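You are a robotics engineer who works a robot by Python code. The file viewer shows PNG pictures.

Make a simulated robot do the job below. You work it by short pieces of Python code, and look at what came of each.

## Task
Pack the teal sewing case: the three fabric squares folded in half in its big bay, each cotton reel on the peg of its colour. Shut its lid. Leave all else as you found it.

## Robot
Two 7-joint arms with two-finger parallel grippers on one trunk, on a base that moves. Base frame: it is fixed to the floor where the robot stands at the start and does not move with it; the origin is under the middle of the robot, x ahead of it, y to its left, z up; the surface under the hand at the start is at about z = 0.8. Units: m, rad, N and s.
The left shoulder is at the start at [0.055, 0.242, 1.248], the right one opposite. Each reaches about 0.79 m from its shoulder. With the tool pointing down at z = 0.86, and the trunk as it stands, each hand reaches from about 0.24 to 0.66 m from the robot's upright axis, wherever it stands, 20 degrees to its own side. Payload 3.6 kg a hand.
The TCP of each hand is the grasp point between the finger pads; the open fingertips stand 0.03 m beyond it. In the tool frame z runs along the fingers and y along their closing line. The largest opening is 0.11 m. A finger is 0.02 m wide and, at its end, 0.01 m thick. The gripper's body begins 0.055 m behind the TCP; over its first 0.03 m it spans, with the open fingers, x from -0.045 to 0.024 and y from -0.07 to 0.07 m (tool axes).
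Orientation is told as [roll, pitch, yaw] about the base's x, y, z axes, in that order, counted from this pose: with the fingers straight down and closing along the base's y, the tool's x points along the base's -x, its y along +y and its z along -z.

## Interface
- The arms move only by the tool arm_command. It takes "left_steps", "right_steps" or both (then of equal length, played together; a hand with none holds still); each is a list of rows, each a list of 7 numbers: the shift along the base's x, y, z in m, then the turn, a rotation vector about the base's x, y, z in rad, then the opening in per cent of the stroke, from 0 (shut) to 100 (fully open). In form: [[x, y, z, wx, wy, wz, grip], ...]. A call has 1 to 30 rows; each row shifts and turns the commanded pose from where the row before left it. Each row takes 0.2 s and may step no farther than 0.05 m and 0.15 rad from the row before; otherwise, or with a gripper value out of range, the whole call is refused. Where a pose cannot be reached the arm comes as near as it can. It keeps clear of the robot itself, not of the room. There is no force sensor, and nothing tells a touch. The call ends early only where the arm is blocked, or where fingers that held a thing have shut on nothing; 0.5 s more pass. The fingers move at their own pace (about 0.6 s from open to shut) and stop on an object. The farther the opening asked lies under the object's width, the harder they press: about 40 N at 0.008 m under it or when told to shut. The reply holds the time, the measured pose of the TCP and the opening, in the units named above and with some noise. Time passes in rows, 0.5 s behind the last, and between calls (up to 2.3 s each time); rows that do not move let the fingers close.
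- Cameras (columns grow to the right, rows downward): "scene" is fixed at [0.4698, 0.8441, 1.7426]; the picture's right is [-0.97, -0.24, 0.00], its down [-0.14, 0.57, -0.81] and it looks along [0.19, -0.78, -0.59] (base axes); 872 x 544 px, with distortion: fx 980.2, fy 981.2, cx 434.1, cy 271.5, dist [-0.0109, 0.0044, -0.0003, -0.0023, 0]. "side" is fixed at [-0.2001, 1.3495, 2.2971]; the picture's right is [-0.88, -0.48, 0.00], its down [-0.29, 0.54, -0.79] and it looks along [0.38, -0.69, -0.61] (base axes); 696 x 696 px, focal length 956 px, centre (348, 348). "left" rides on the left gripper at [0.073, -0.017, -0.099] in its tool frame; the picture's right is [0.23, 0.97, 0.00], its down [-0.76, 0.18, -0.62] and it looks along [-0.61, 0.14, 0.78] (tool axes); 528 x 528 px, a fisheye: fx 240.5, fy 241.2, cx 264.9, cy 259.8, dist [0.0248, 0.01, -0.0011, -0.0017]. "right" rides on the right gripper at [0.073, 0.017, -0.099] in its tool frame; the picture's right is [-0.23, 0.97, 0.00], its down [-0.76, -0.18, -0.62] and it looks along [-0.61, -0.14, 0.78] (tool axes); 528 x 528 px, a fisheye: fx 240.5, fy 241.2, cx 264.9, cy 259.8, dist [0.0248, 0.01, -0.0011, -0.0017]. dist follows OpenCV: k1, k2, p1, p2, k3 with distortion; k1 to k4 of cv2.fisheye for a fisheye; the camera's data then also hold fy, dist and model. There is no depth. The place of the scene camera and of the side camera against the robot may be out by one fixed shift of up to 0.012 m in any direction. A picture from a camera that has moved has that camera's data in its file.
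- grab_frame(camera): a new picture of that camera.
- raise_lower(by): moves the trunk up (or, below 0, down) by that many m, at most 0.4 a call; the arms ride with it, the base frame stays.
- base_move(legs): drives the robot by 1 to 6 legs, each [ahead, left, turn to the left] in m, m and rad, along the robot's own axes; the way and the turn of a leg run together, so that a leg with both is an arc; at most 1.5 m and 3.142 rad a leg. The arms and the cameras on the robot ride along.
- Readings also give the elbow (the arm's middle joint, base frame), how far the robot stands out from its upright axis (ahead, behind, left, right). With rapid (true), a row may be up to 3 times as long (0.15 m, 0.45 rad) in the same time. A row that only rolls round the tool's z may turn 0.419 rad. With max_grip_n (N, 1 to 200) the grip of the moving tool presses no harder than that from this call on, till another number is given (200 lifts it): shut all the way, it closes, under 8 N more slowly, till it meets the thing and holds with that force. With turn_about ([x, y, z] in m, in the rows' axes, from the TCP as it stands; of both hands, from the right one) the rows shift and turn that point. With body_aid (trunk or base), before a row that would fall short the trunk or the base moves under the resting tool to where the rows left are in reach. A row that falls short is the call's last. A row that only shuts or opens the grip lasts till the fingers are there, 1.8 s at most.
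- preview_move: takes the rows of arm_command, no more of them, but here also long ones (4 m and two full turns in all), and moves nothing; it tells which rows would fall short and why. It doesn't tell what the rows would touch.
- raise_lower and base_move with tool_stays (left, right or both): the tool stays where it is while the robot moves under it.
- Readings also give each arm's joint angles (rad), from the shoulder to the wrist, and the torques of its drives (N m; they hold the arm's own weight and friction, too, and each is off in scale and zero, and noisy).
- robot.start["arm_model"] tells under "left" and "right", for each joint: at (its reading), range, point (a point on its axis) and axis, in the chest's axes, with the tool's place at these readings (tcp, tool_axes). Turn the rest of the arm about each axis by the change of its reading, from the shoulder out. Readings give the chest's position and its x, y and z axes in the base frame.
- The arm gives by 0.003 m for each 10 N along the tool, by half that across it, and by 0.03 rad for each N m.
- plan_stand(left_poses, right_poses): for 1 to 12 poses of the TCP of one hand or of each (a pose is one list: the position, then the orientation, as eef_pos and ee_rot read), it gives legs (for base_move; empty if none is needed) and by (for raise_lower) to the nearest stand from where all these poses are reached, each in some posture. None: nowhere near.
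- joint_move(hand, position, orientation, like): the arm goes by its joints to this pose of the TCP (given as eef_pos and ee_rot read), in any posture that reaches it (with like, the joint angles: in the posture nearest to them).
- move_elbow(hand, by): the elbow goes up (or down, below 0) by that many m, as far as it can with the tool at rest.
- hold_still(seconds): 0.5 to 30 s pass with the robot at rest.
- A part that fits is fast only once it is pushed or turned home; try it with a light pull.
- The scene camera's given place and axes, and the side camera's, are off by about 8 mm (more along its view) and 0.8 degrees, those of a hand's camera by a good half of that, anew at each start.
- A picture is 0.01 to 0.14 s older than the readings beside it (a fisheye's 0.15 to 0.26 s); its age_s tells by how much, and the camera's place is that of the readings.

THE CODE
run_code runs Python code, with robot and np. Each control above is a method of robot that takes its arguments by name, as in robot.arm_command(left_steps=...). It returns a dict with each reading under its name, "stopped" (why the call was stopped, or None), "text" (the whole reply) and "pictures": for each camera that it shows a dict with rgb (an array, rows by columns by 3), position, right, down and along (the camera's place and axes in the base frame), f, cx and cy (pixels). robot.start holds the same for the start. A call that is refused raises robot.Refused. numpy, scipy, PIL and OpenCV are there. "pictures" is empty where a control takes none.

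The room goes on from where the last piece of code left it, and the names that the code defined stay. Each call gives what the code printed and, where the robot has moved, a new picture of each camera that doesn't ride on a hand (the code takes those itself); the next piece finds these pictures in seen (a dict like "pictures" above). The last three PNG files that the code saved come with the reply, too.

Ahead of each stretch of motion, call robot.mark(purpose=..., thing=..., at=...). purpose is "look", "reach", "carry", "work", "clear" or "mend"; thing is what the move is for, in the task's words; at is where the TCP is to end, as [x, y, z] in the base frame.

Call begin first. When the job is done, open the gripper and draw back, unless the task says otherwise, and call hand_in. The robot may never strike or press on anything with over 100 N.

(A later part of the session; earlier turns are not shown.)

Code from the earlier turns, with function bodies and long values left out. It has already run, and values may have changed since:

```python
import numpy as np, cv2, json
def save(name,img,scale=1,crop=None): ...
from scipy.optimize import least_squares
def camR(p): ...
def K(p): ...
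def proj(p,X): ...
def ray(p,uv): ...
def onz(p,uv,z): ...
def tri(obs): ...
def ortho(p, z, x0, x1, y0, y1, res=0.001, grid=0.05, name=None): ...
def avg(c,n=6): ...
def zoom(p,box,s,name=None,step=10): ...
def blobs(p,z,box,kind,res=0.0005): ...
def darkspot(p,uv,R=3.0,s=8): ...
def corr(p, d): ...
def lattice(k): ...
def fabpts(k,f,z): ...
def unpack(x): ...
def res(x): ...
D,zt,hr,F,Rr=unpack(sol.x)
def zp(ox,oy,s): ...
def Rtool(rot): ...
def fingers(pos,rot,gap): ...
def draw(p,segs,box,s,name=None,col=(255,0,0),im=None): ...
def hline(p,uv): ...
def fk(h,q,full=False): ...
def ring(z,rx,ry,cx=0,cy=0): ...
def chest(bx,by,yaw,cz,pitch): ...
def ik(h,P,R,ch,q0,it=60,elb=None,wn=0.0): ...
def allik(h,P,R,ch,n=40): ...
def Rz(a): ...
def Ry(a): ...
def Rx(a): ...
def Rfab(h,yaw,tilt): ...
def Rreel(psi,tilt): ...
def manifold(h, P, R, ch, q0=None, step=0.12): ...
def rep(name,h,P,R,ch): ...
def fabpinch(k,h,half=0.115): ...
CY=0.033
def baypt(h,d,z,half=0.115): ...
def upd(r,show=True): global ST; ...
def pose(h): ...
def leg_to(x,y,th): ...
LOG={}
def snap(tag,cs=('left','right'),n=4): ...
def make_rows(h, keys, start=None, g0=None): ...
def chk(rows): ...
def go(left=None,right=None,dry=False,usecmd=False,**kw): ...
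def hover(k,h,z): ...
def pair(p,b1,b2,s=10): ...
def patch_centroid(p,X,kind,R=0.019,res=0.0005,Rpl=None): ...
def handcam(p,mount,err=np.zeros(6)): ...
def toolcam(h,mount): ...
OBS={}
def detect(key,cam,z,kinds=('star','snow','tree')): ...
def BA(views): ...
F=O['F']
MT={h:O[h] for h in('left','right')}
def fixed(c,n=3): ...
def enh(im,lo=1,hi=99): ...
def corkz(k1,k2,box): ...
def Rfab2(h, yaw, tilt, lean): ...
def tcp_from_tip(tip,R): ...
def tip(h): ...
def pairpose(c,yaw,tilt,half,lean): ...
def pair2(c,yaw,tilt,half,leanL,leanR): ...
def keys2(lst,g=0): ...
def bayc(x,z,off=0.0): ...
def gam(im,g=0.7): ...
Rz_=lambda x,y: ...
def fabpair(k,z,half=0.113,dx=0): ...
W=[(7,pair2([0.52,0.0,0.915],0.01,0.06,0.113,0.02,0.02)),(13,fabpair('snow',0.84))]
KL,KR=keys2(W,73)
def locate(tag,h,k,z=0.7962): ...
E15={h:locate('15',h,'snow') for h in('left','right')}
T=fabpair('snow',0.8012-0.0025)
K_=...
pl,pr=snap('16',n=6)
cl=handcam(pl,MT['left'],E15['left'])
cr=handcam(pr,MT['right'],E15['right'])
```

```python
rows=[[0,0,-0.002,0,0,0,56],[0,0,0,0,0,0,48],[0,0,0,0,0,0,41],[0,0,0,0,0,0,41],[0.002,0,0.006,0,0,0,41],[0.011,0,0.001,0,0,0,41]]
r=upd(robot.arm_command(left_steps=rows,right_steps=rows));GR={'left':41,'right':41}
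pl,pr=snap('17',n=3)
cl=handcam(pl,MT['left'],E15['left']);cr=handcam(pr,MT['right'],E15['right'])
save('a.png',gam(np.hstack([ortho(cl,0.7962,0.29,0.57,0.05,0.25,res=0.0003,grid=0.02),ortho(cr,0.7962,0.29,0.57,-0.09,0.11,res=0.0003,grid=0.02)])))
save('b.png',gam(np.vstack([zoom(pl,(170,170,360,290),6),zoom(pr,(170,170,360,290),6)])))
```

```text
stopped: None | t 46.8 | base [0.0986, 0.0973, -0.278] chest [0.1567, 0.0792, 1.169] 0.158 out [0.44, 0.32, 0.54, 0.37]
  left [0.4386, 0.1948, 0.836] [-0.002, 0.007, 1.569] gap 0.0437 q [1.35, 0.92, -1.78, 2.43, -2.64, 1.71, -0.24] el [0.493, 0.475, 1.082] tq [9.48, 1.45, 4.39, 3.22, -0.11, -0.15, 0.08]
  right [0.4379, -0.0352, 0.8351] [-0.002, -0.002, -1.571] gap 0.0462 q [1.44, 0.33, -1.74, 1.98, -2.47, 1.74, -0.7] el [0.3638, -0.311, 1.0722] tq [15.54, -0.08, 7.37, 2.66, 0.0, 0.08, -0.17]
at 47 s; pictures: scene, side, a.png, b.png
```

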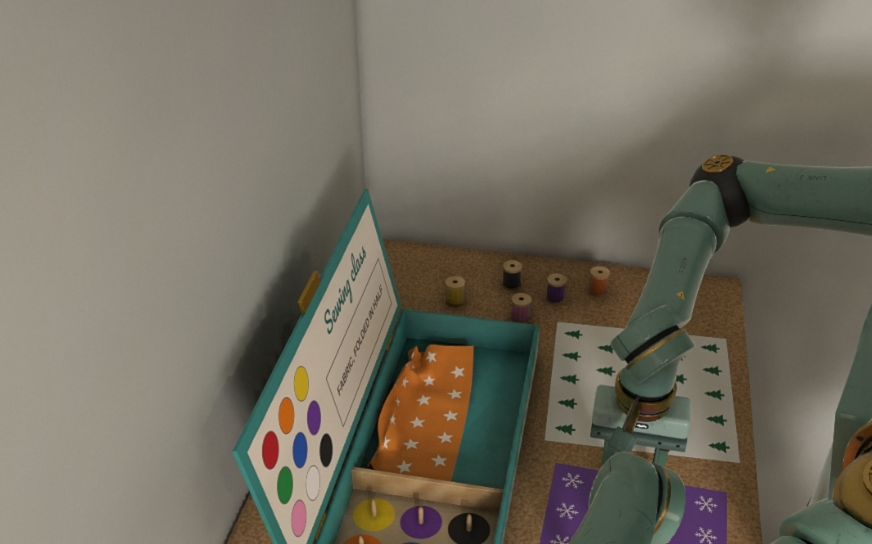

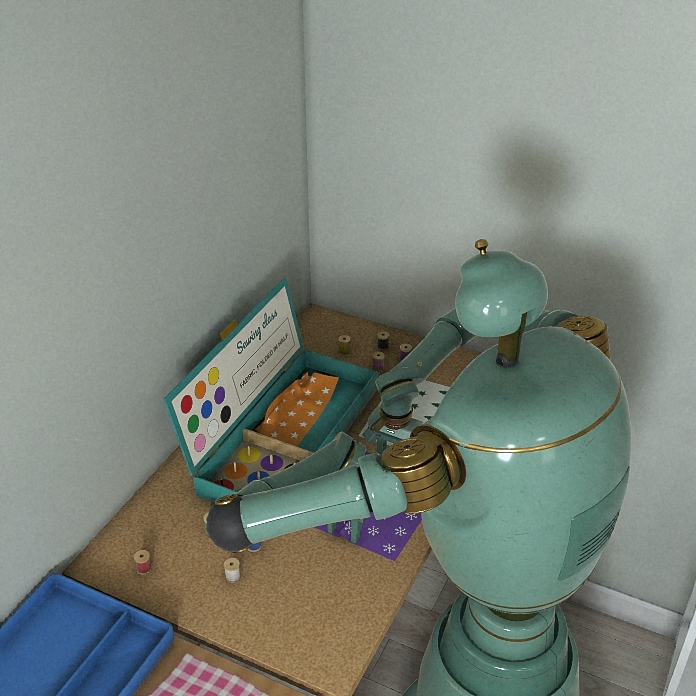

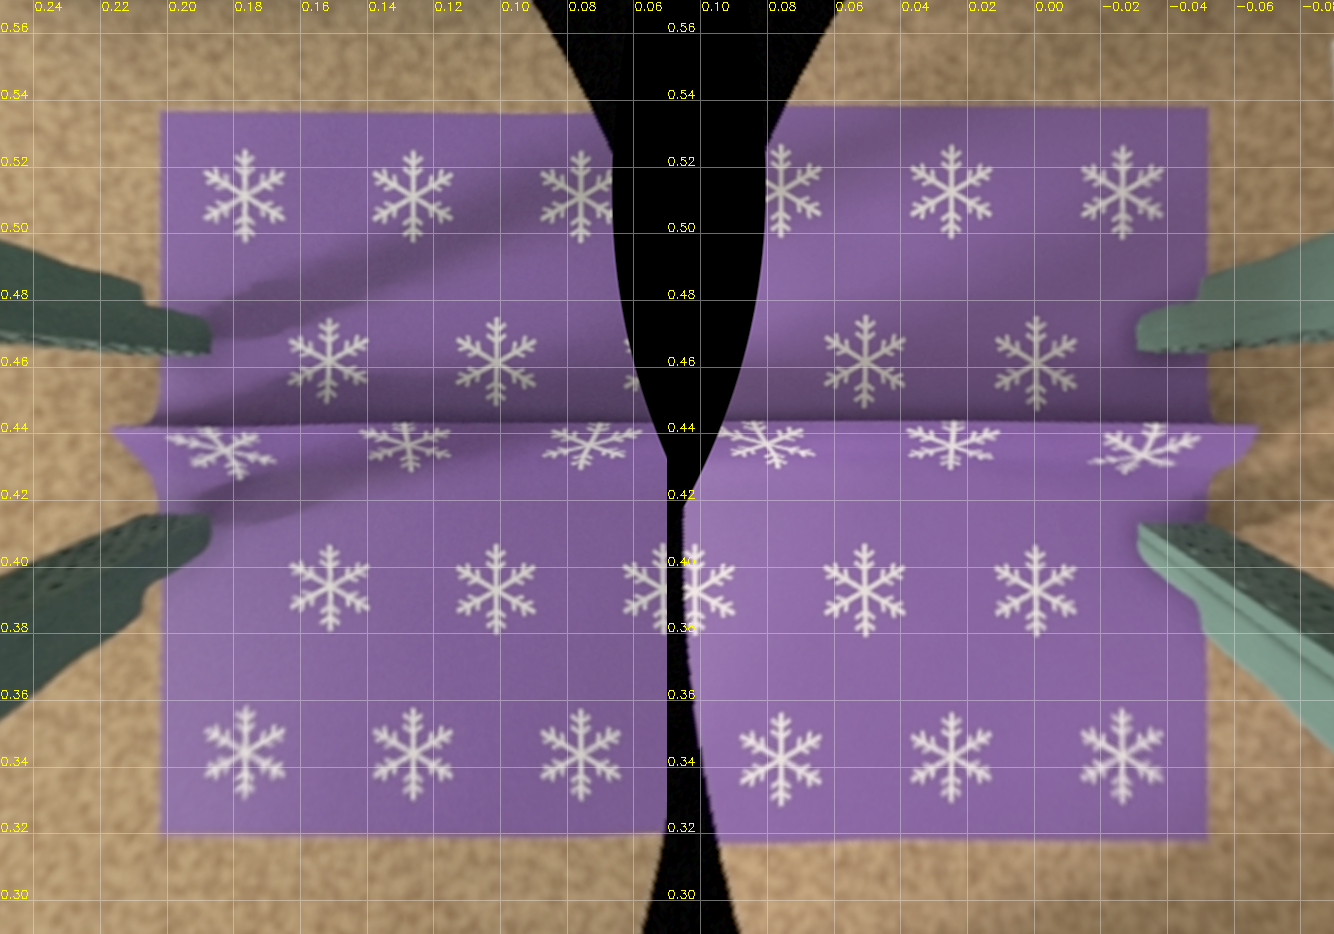

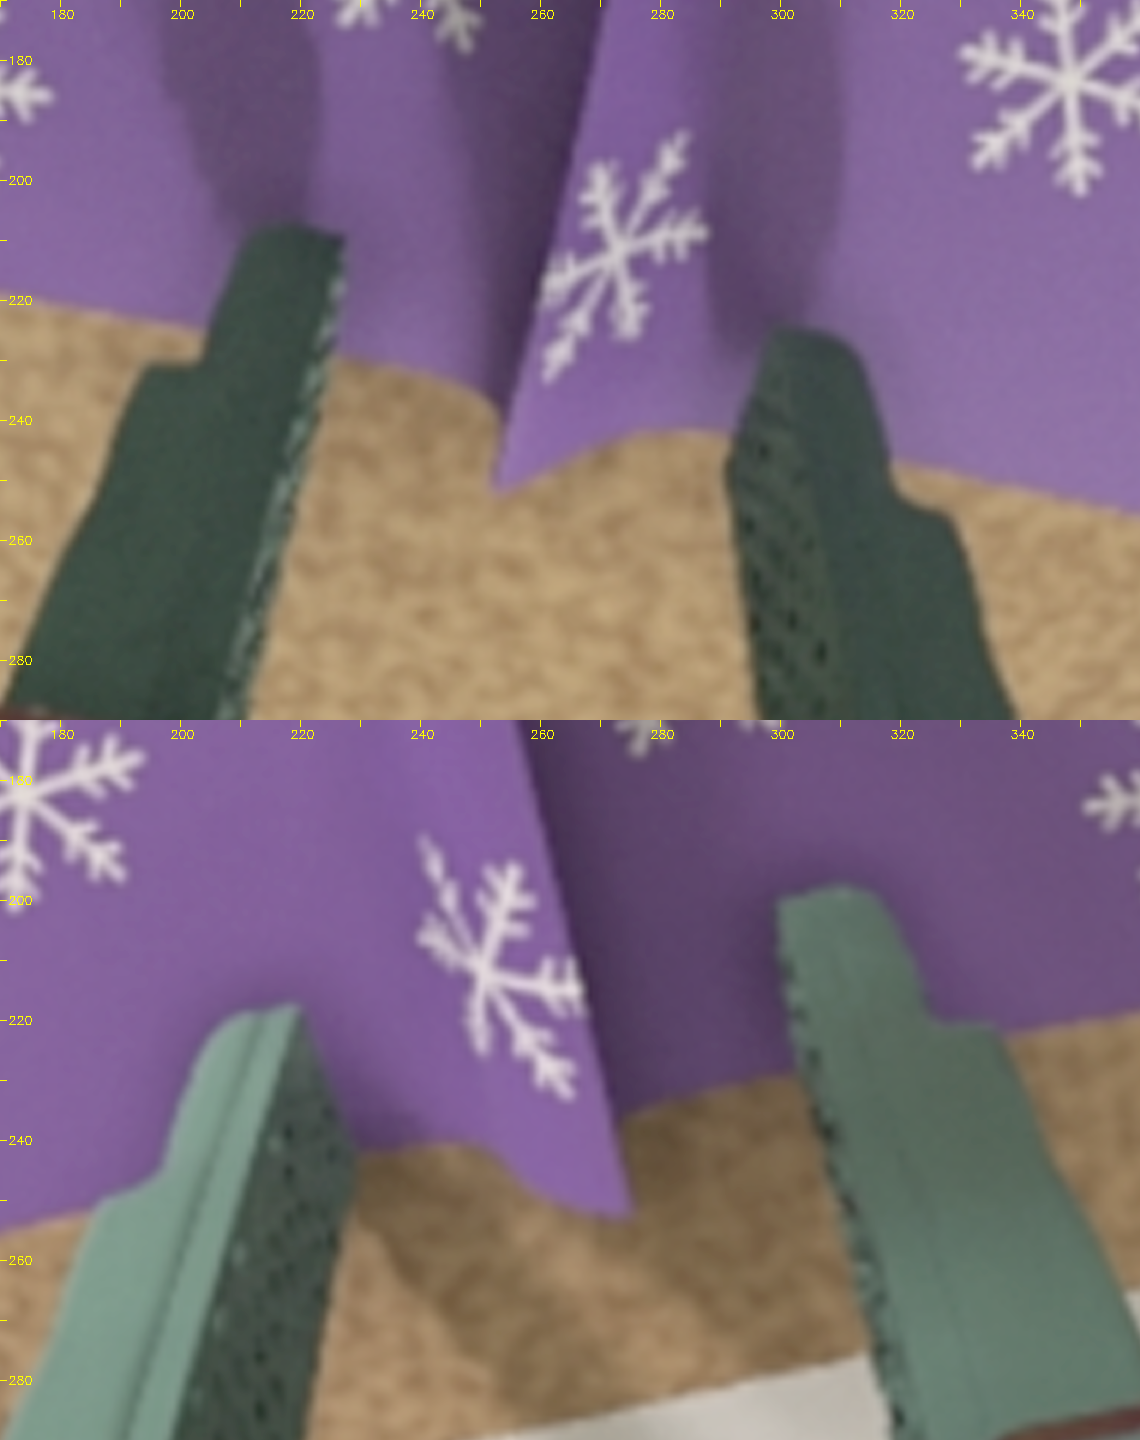

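```python
rows=[[0.001,0,0,0,0,0,0]]
r=upd(robot.arm_command(left_steps=rows,right_steps=rows,max_grip_n=10));GR={'left':0,'right':0}
pl,pr=snap('18',n=3)
save('b.png',gam(np.hstack([zoom(pl,(170,60,360,290),3.6),zoom(pr,(170,60,360,290),3.6)])))
```

```text
stopped: None | t 48.1 | base [0.0986, 0.0973, -0.278] chest [0.1567, 0.0791, 1.1691] 0.158 out [0.44, 0.32, 0.54, 0.37]
  left [0.439, 0.1937, 0.8361] [0.0, 0.007, 1.569] gap 0.0275 q [1.35, 0.92, -1.77, 2.43, -2.63, 1.71, -0.24] el [0.4929, 0.4741, 1.0819] tq [10.5, 1.13, 4.7, 3.31, 0.03, -0.03, 0.08]
  right [0.4394, -0.035, 0.835] [-0.003, -0.002, -1.571] gap 0.0342 q [1.44, 0.33, -1.74, 1.97, -2.47, 1.74, -0.7] el [0.365, -0.3111, 1.072] tq [16.01, -0.06, 8.04, 2.84, 0.06, 0.11, -0.17]
at 49 s; pictures: scene, side, b.png
```

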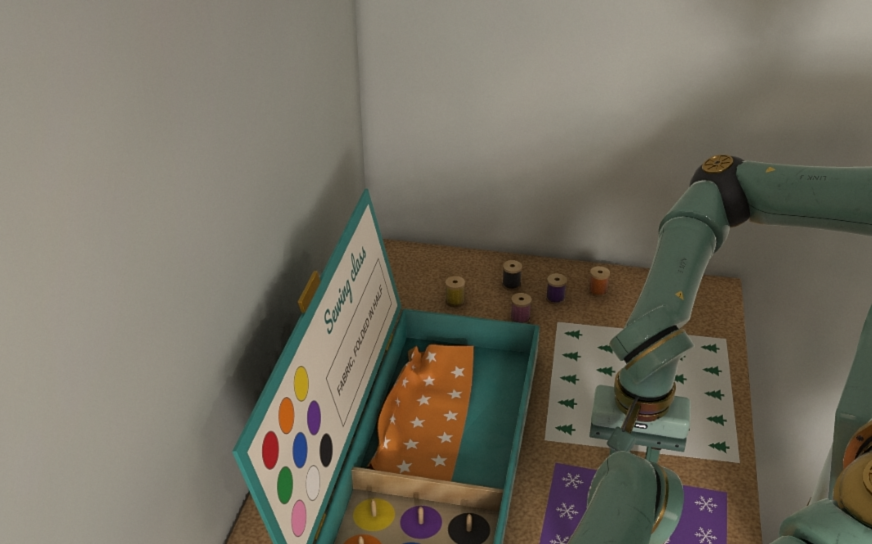

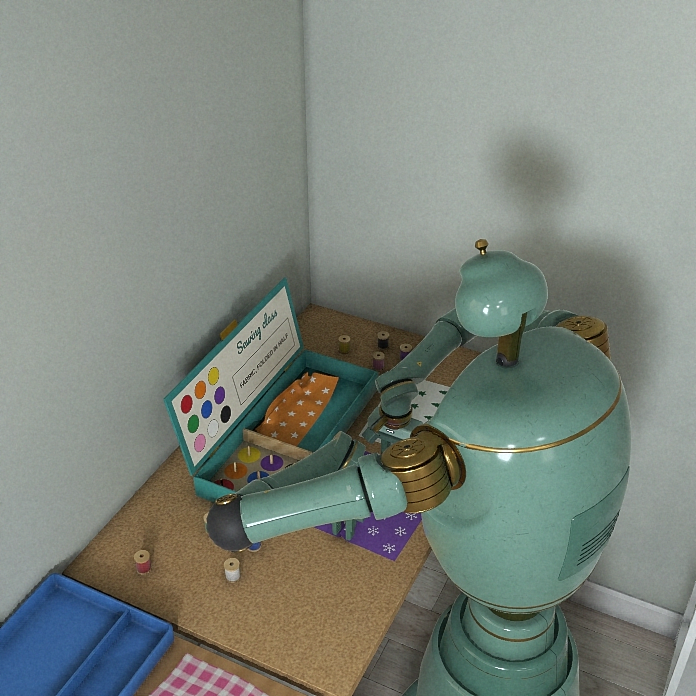

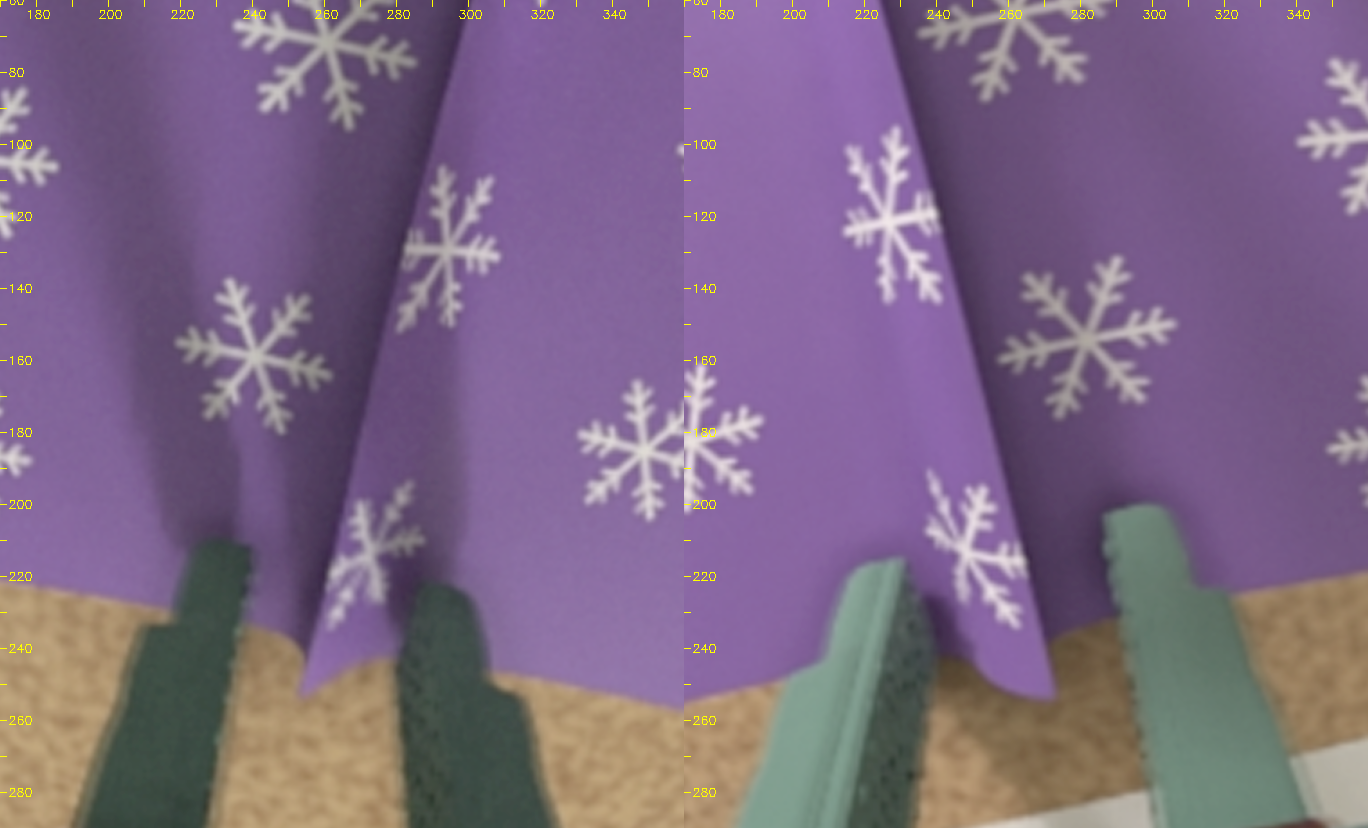

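```python
rows=[[0,0,0,0,0,0,0]]
r=upd(robot.arm_command(left_steps=rows,right_steps=rows))
if max(r['left_finger_gap'],r['right_finger_gap'])>0.008: r=upd(robot.hold_still(seconds=0.8))
pl,pr=snap('18',n=2)
save('b.png',gam(np.hstack([zoom(pl,(170,60,360,290),3.6),zoom(pr,(170,60,360,290),3.6)])))
```

```text
stopped: None | t 50.7 | base [0.0986, 0.0973, -0.278] chest [0.1566, 0.0791, 1.1691] 0.158 out [0.44, 0.32, 0.54, 0.37]
  left [0.4391, 0.1936, 0.8362] [-0.005, 0.003, 1.569] gap 0.0019 q [1.36, 0.92, -1.78, 2.43, -2.64, 1.71, -0.24] el [0.4941, 0.4732, 1.082] tq [10.01, 1.08, 4.33, 3.01, -0.04, -0.11, 0.08]
  right [0.4392, -0.0353, 0.8353] [0.002, 0.002, -1.571] gap 0.0019 q [1.44, 0.34, -1.74, 1.97, -2.47, 1.74, -0.7] el [0.3639, -0.3121, 1.072] tq [15.9, 0.07, 7.82, 2.45, 0.01, 0.08, -0.25]
at 51 s; pictures: scene, side, b.png
```

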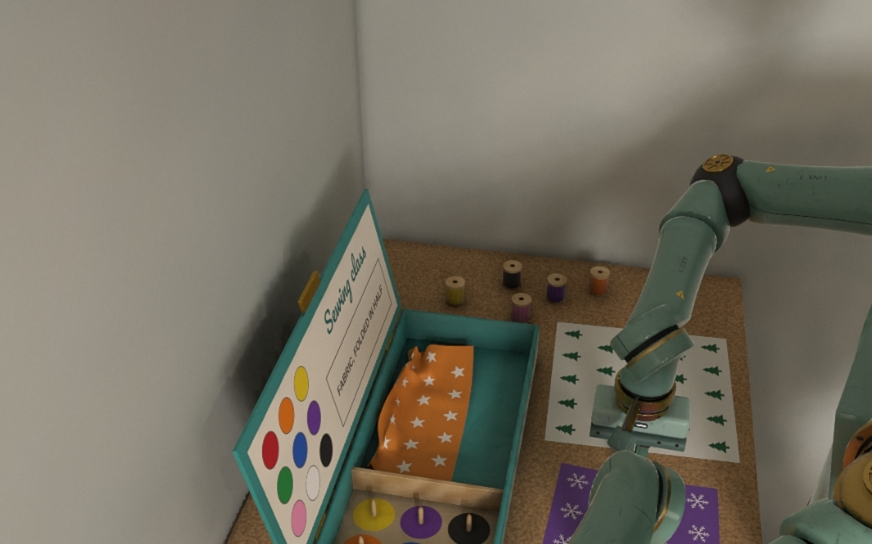

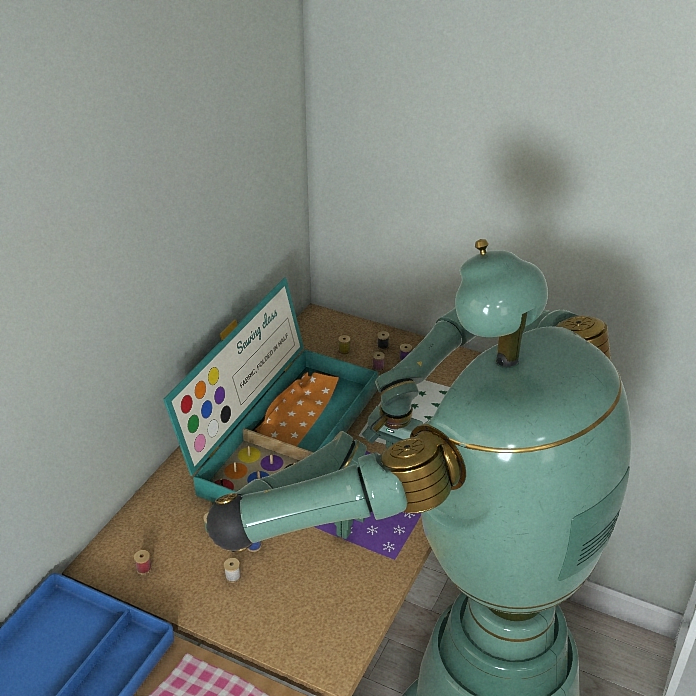

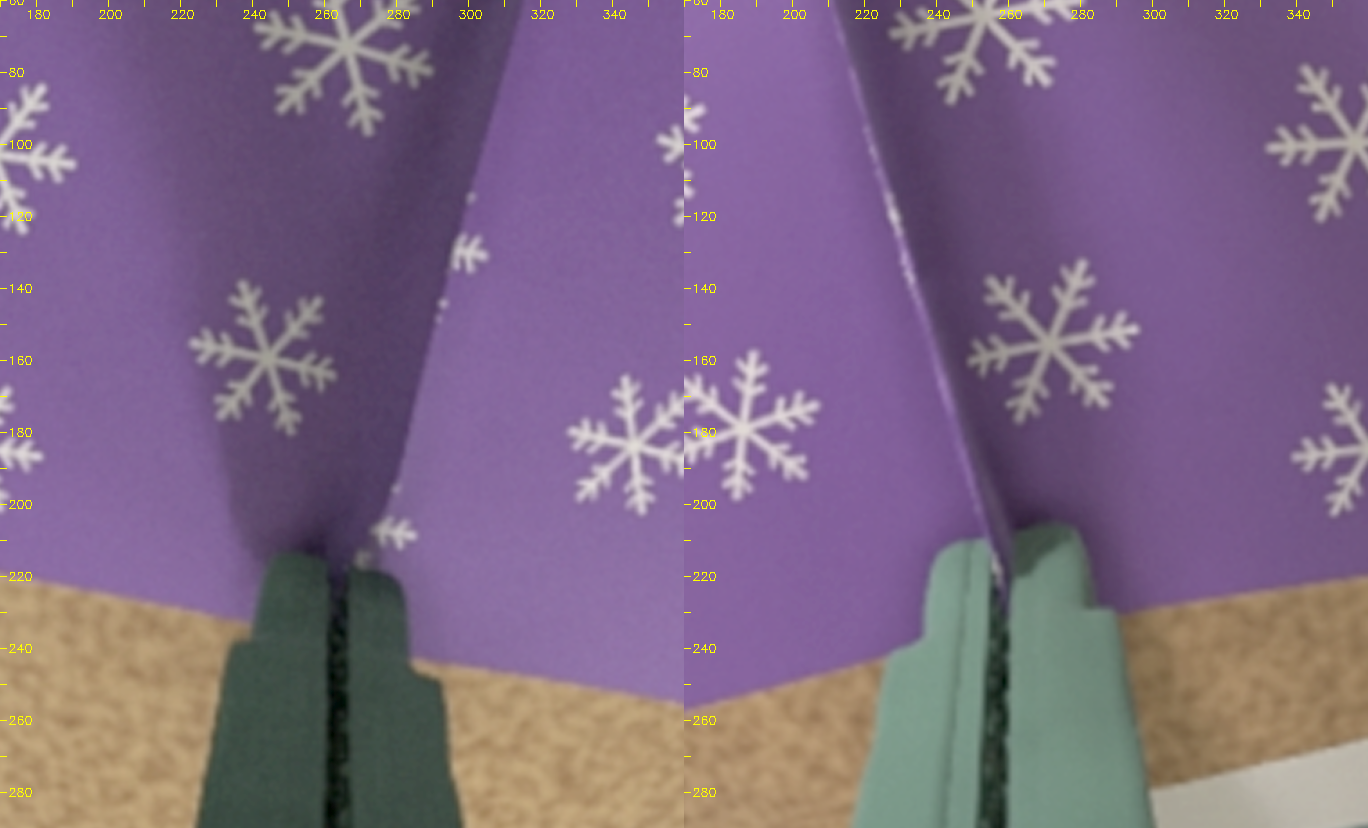

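```python
hf=0.1135
def pp(c,yaw,tilt,h=None): return pairpose(c,yaw,tilt,hf if h is None else h,0.0)
W=[(4,pp([0.447,0.078,0.865],0,0.0)),(8,pp([0.478,0.05,0.955],0.005,0.05)),(12,pp([0.55,-0.035,1.0],0.02,0.2)),(17,pp(bayc(0.67,1.003),CY,0.38)),(23,pp(bayc(0.755,0.965),CY,0.48))]
W2=[(3,pp(bayc(0.748,0.937),CY,0.48)),(6,pp(bayc(0.712,0.915),CY,0.46)),(9,pp(bayc(0.672,0.875),CY,0.4)),(13,pp(bayc(0.640,0.822),CY,0.3))]
robot.mark(purpose='carry',thing='purple fabric square',at=W2[-1][1]['left'][0].tolist())
r=go(*keys2(W))
pl,pr,pd,ps=snap('19',('left','right','side','scene'),n=3)
zoom(pd,(230,290,400,470),5,'c.png')
save('a.png',gam(np.hstack([zoom(pl,(60,0,480,400),1.7,step=20),zoom(pr,(60,0,480,400),1.7,step=20)])))
```

```text
{'left_steps': (23, np.float64(0.0327), np.float64(0.044)), 'right_steps': (23, np.float64(0.0333), np.float64(0.044))}
stopped: None | t 55.9 | base [0.0986, 0.0973, -0.278] chest [0.1567, 0.0789, 1.1691] 0.158 out [0.73, 0.32, 0.38, 0.37]
  left [0.7381, 0.0178, 0.9913] [-0.479, 0.004, 1.604] gap 0.0019 q [1.8, 0.32, -1.69, 1.38, -2.48, 1.68, -0.65] el [0.5552, 0.2879, 1.1821] tq [19.31, -0.03, 6.63, -0.14, -0.6, -0.23, 0.12]
  right [0.7447, -0.2091, 0.9909] [0.477, -0.003, -1.543] gap 0.0019 q [1.68, 0.3, -1.48, 1.02, -2.25, 1.39, -1.52] el [0.384, -0.306, 1.1522] tq [22.97, 0.97, 7.02, 1.66, -0.16, -0.16, -0.16]
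{"left joints allow a turn about the tool's z of": [2.618, -3.84], "right joints allow a turn about the tool's z of": [4.712, -1.571]} []
at 56 s; pictures: scene, side, c.png, a.png
```

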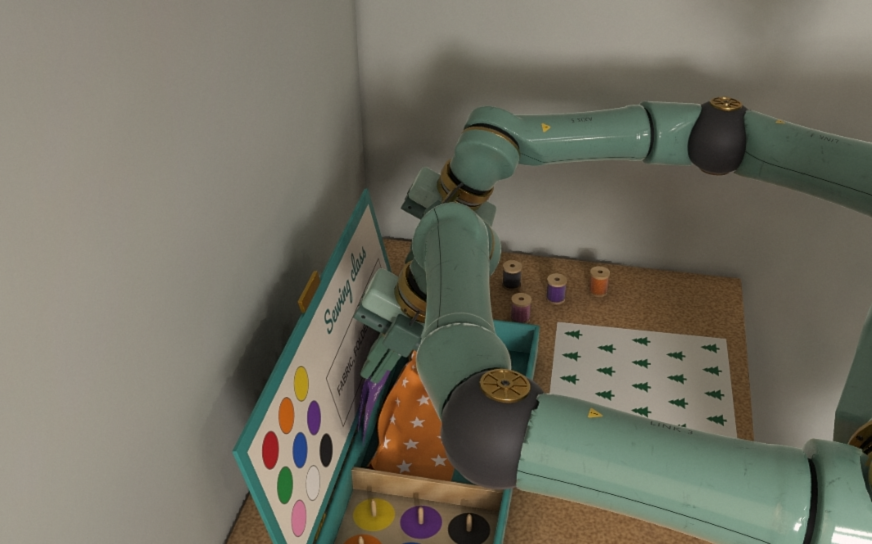

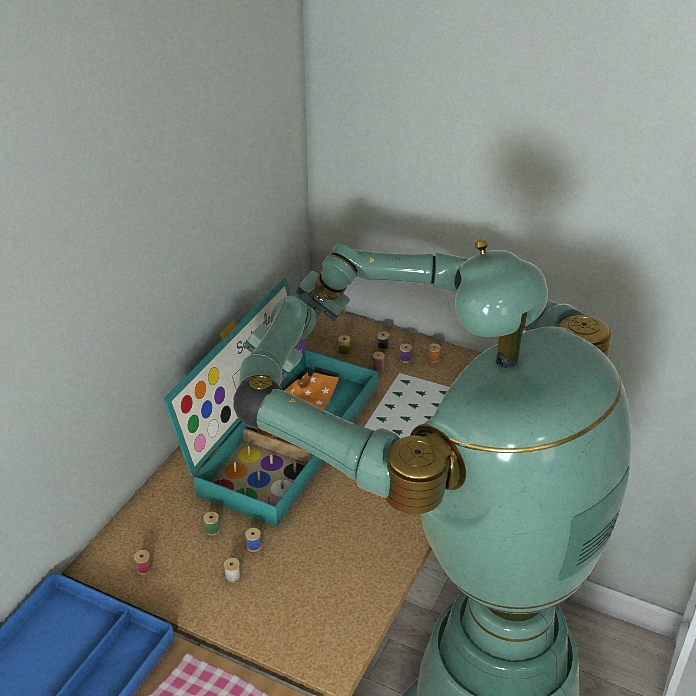

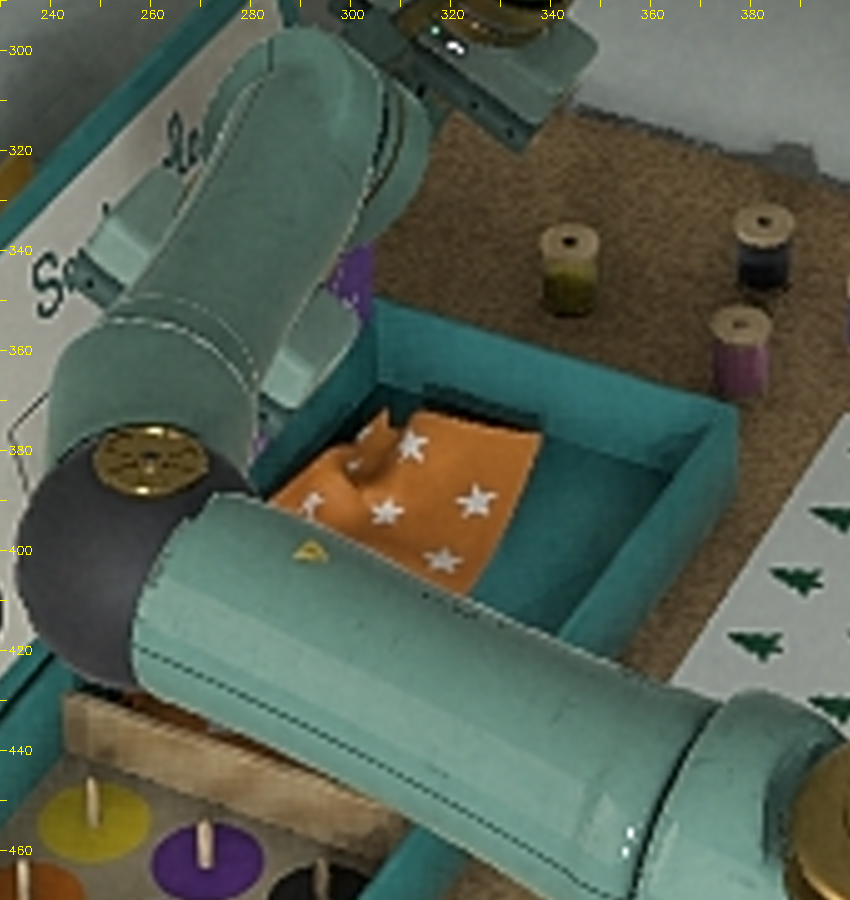

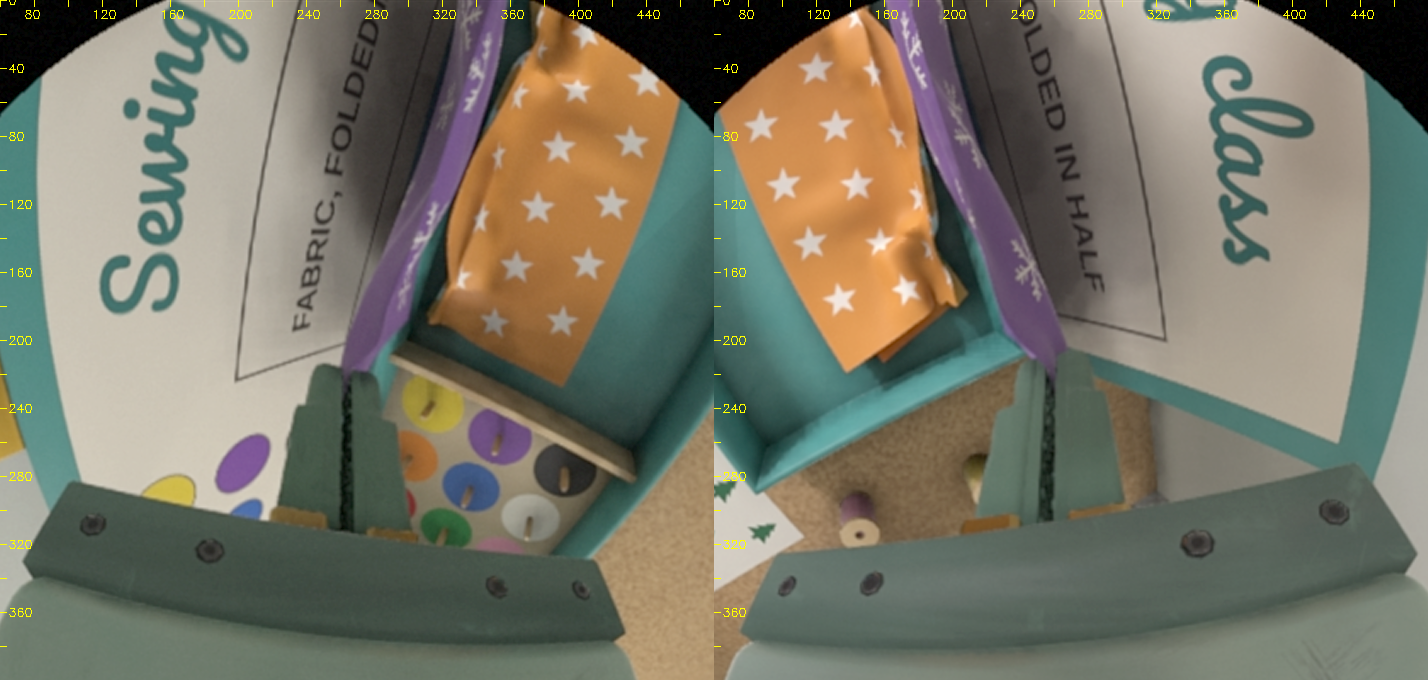

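```python
cs=corr(ps,D['scene'])
def seg(a,b): return (np.array(a,float),np.array(b,float))
tl=tip('left')
sg=[seg([x,0.028,0.83],[x,0.028,0.96]) for x in(0.76,0.78)]+[seg([0.75,0.028,z],[0.79,0.028,z]) for z in(0.84,0.86)]
save('c.png',gam(np.hstack([zoom(ps,(340,350,410,470),9),draw(cs,sg,(340,350,410,470),9)])))
```

```text
at 56 s; pictures: c.png
```

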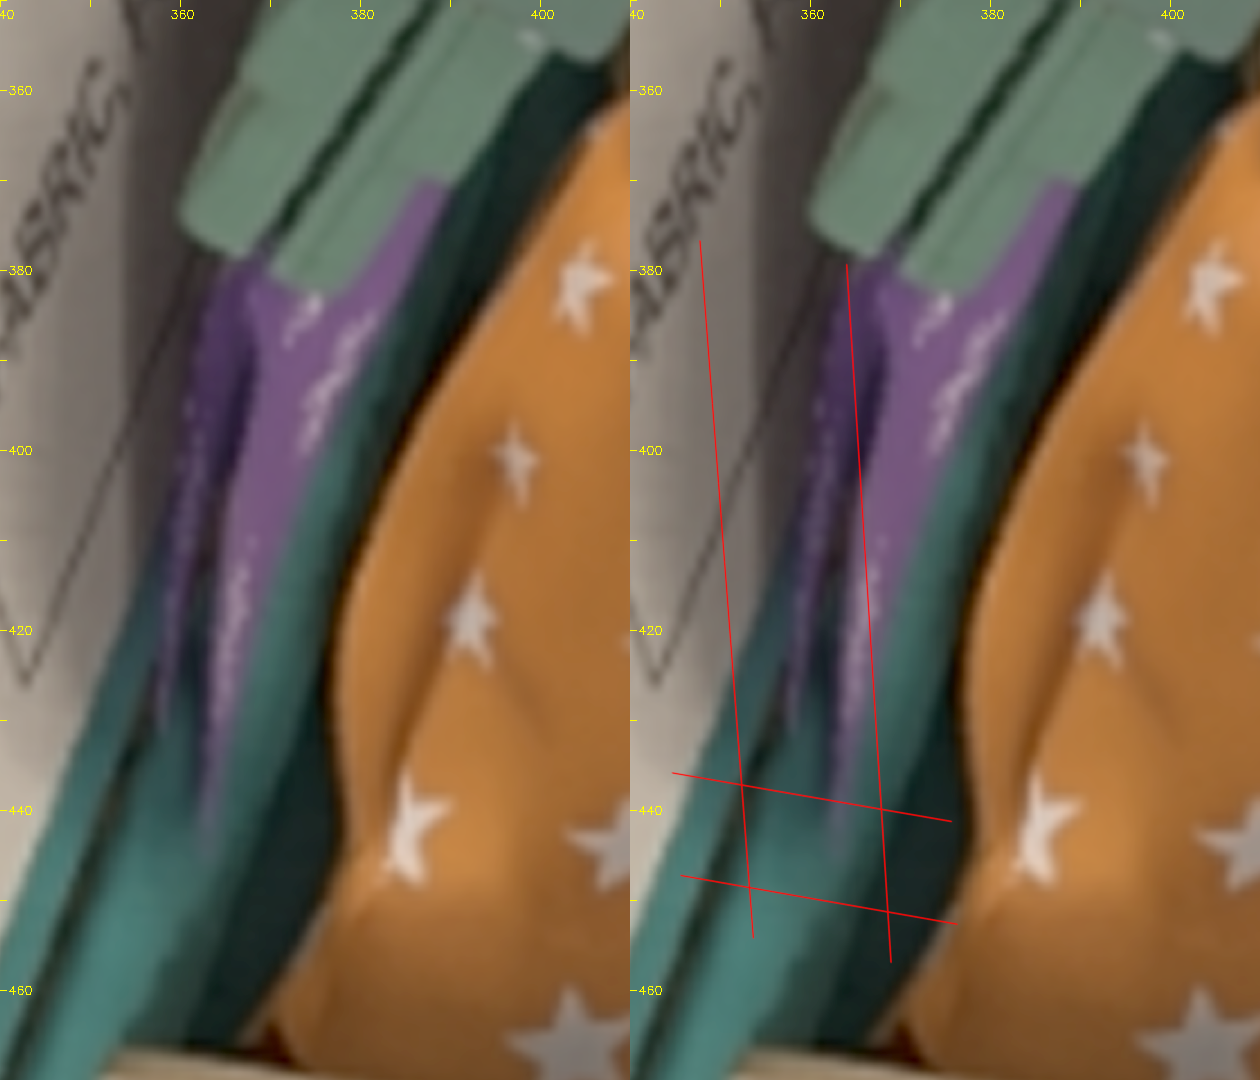

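```python
W2=[(3,pp(bayc(0.744,0.934),CY,0.48)),(6,pp(bayc(0.708,0.917),CY,0.46)),(9,pp(bayc(0.668,0.878),CY,0.4)),(14,pp(bayc(0.638,0.824),CY,0.3))]
r=go(*keys2(W2))
pl,pr,pd,ps=snap('20',('left','right','side','scene'),n=3)
save('a.png',gam(np.hstack([zoom(pl,(60,0,480,400),1.7,step=20),zoom(pr,(60,0,480,400),1.7,step=20)])))
save('c.png',gam(zoom(ps,(350,310,550,500),5)))
```

```text
{'left_steps': (14, np.float64(0.0199), np.float64(0.024)), 'right_steps': (14, np.float64(0.0199), np.float64(0.024))}
stopped: None | t 59.7 | base [0.0986, 0.0973, -0.278] chest [0.1569, 0.079, 1.1684] 0.158 out [0.64, 0.32, 0.38, 0.44]
  left [0.6251, 0.0136, 0.8529] [-0.299, -0.003, 1.602] gap 0.0019 q [1.57, 0.32, -1.77, 1.61, -2.53, 1.62, -0.35] el [0.55, 0.2901, 1.11] tq [17.49, -0.34, 6.32, 0.43, -0.22, -0.1, 0.05]
  right [0.633, -0.2141, 0.853] [0.3, 0.003, -1.539] gap 0.0019 q [1.48, 0.53, -1.59, 1.44, -2.34, 1.36, -1.28] el [0.3331, -0.3631, 1.0919] tq [20.37, 0.54, 7.93, 2.09, -0.2, -0.11, -0.13]
{"left joints allow a turn about the tool's z of": [2.967, -3.491], "right joints allow a turn about the tool's z of": [4.538, -1.92]} []
at 60 s; pictures: scene, side, a.png, c.png
```

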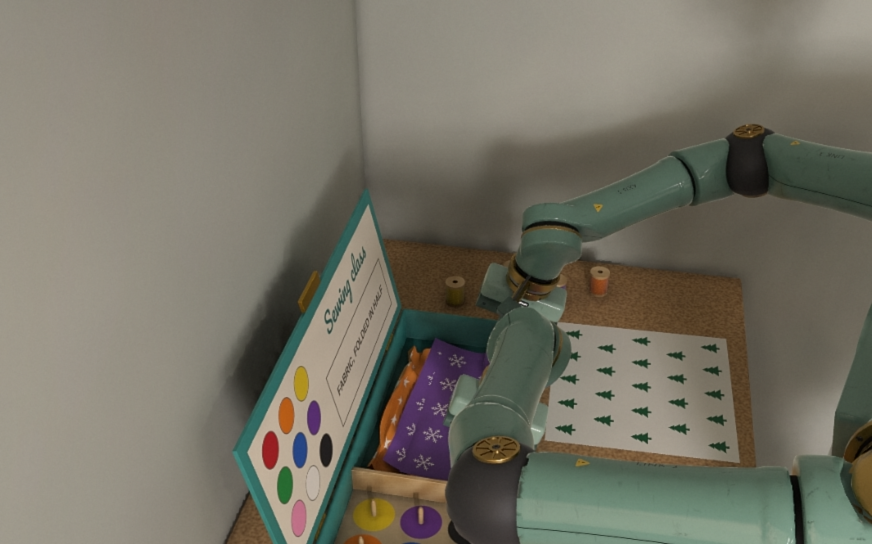

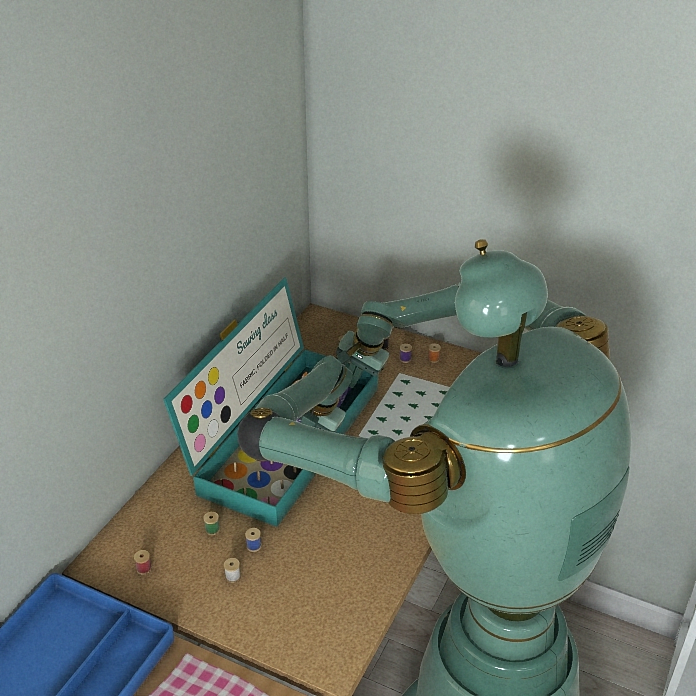

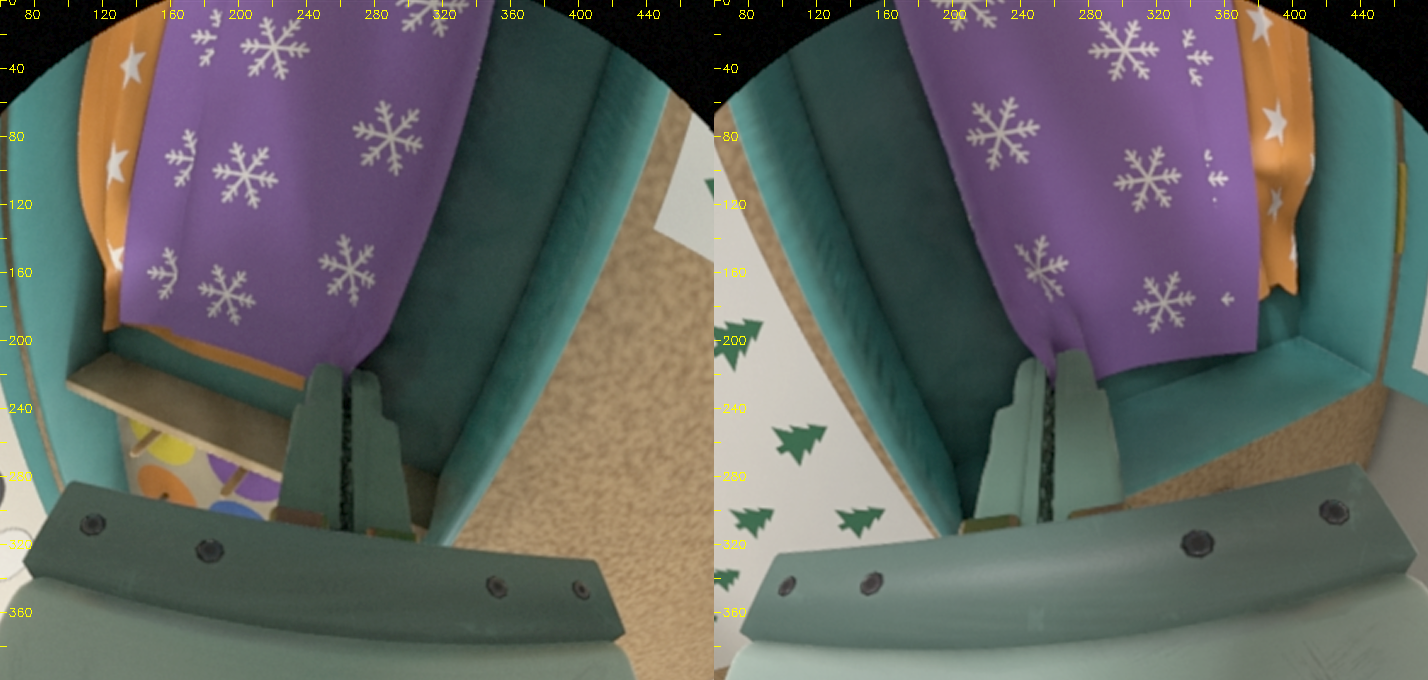

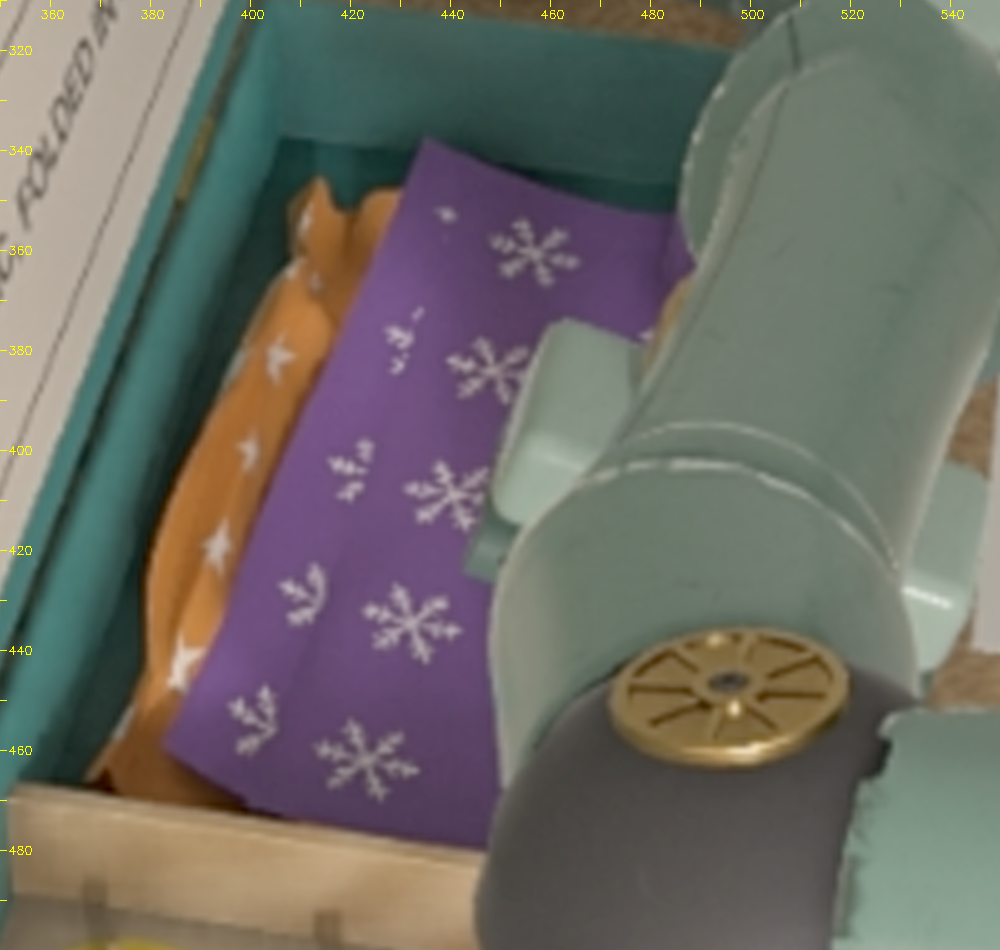

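```python
robot.mark(purpose='clear',thing='purple fabric square',at=[0.645,0.014,0.89])
W3=[(2,pp(bayc(0.640,0.824),CY,0.3)),(3,pp(bayc(0.641,0.826),CY,0.3)),(7,pp(bayc(0.65,0.862),CY,0.12))]
KL,KR=keys2(W3,14)
r=go(KL,KR,max_grip_n=200)
pl,pr,pd,ps=snap('21',('left','right','side','scene'),n=4)
cl=handcam(pl,MT['left']);cr=handcam(pr,MT['right'])
save('a.png',gam(np.hstack([ortho(cl,0.81,0.57,0.82,-0.15,0.09,res=0.00035,grid=0.025),ortho(cr,0.81,0.57,0.82,-0.28,-0.04,res=0.00035,grid=0.025)])))
save('b.png',gam(np.hstack([zoom(pl,(100,0,400,300),2.3,step=20),zoom(pr,(120,0,420,300),2.3,step=20)])))
```

```text
{'left_steps': (7, np.float64(0.0125), np.float64(0.061)), 'right_steps': (7, np.float64(0.0125), np.float64(0.061))}
stopped: None | t 61.5 | base [0.0986, 0.0973, -0.278] chest [0.1568, 0.0788, 1.1684] 0.158 out [0.67, 0.32, 0.38, 0.4]
  left [0.6428, 0.0141, 0.8915] [-0.12, 0.004, 1.602] gap 0.0158 q [1.63, 0.33, -1.69, 1.47, -2.28, 1.67, -0.59] el [0.5531, 0.2919, 1.1289] tq [18.56, -0.53, 6.83, 1.03, -0.18, -0.23, 0.12]
  right [0.6499, -0.2121, 0.8926] [0.117, -0.004, -1.533] gap 0.016 q [1.61, 0.39, -1.63, 1.2, -2.17, 1.58, -1.54] el [0.367, -0.3299, 1.125] tq [21.66, 0.41, 7.07, 0.99, -0.01, 0.05, -0.19]
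{"left joints allow a turn about the tool's z of": [2.618, -3.84], "right joints allow a turn about the tool's z of": [4.887, -1.571]} []
at 62 s; pictures: scene, side, a.png, b.png
```

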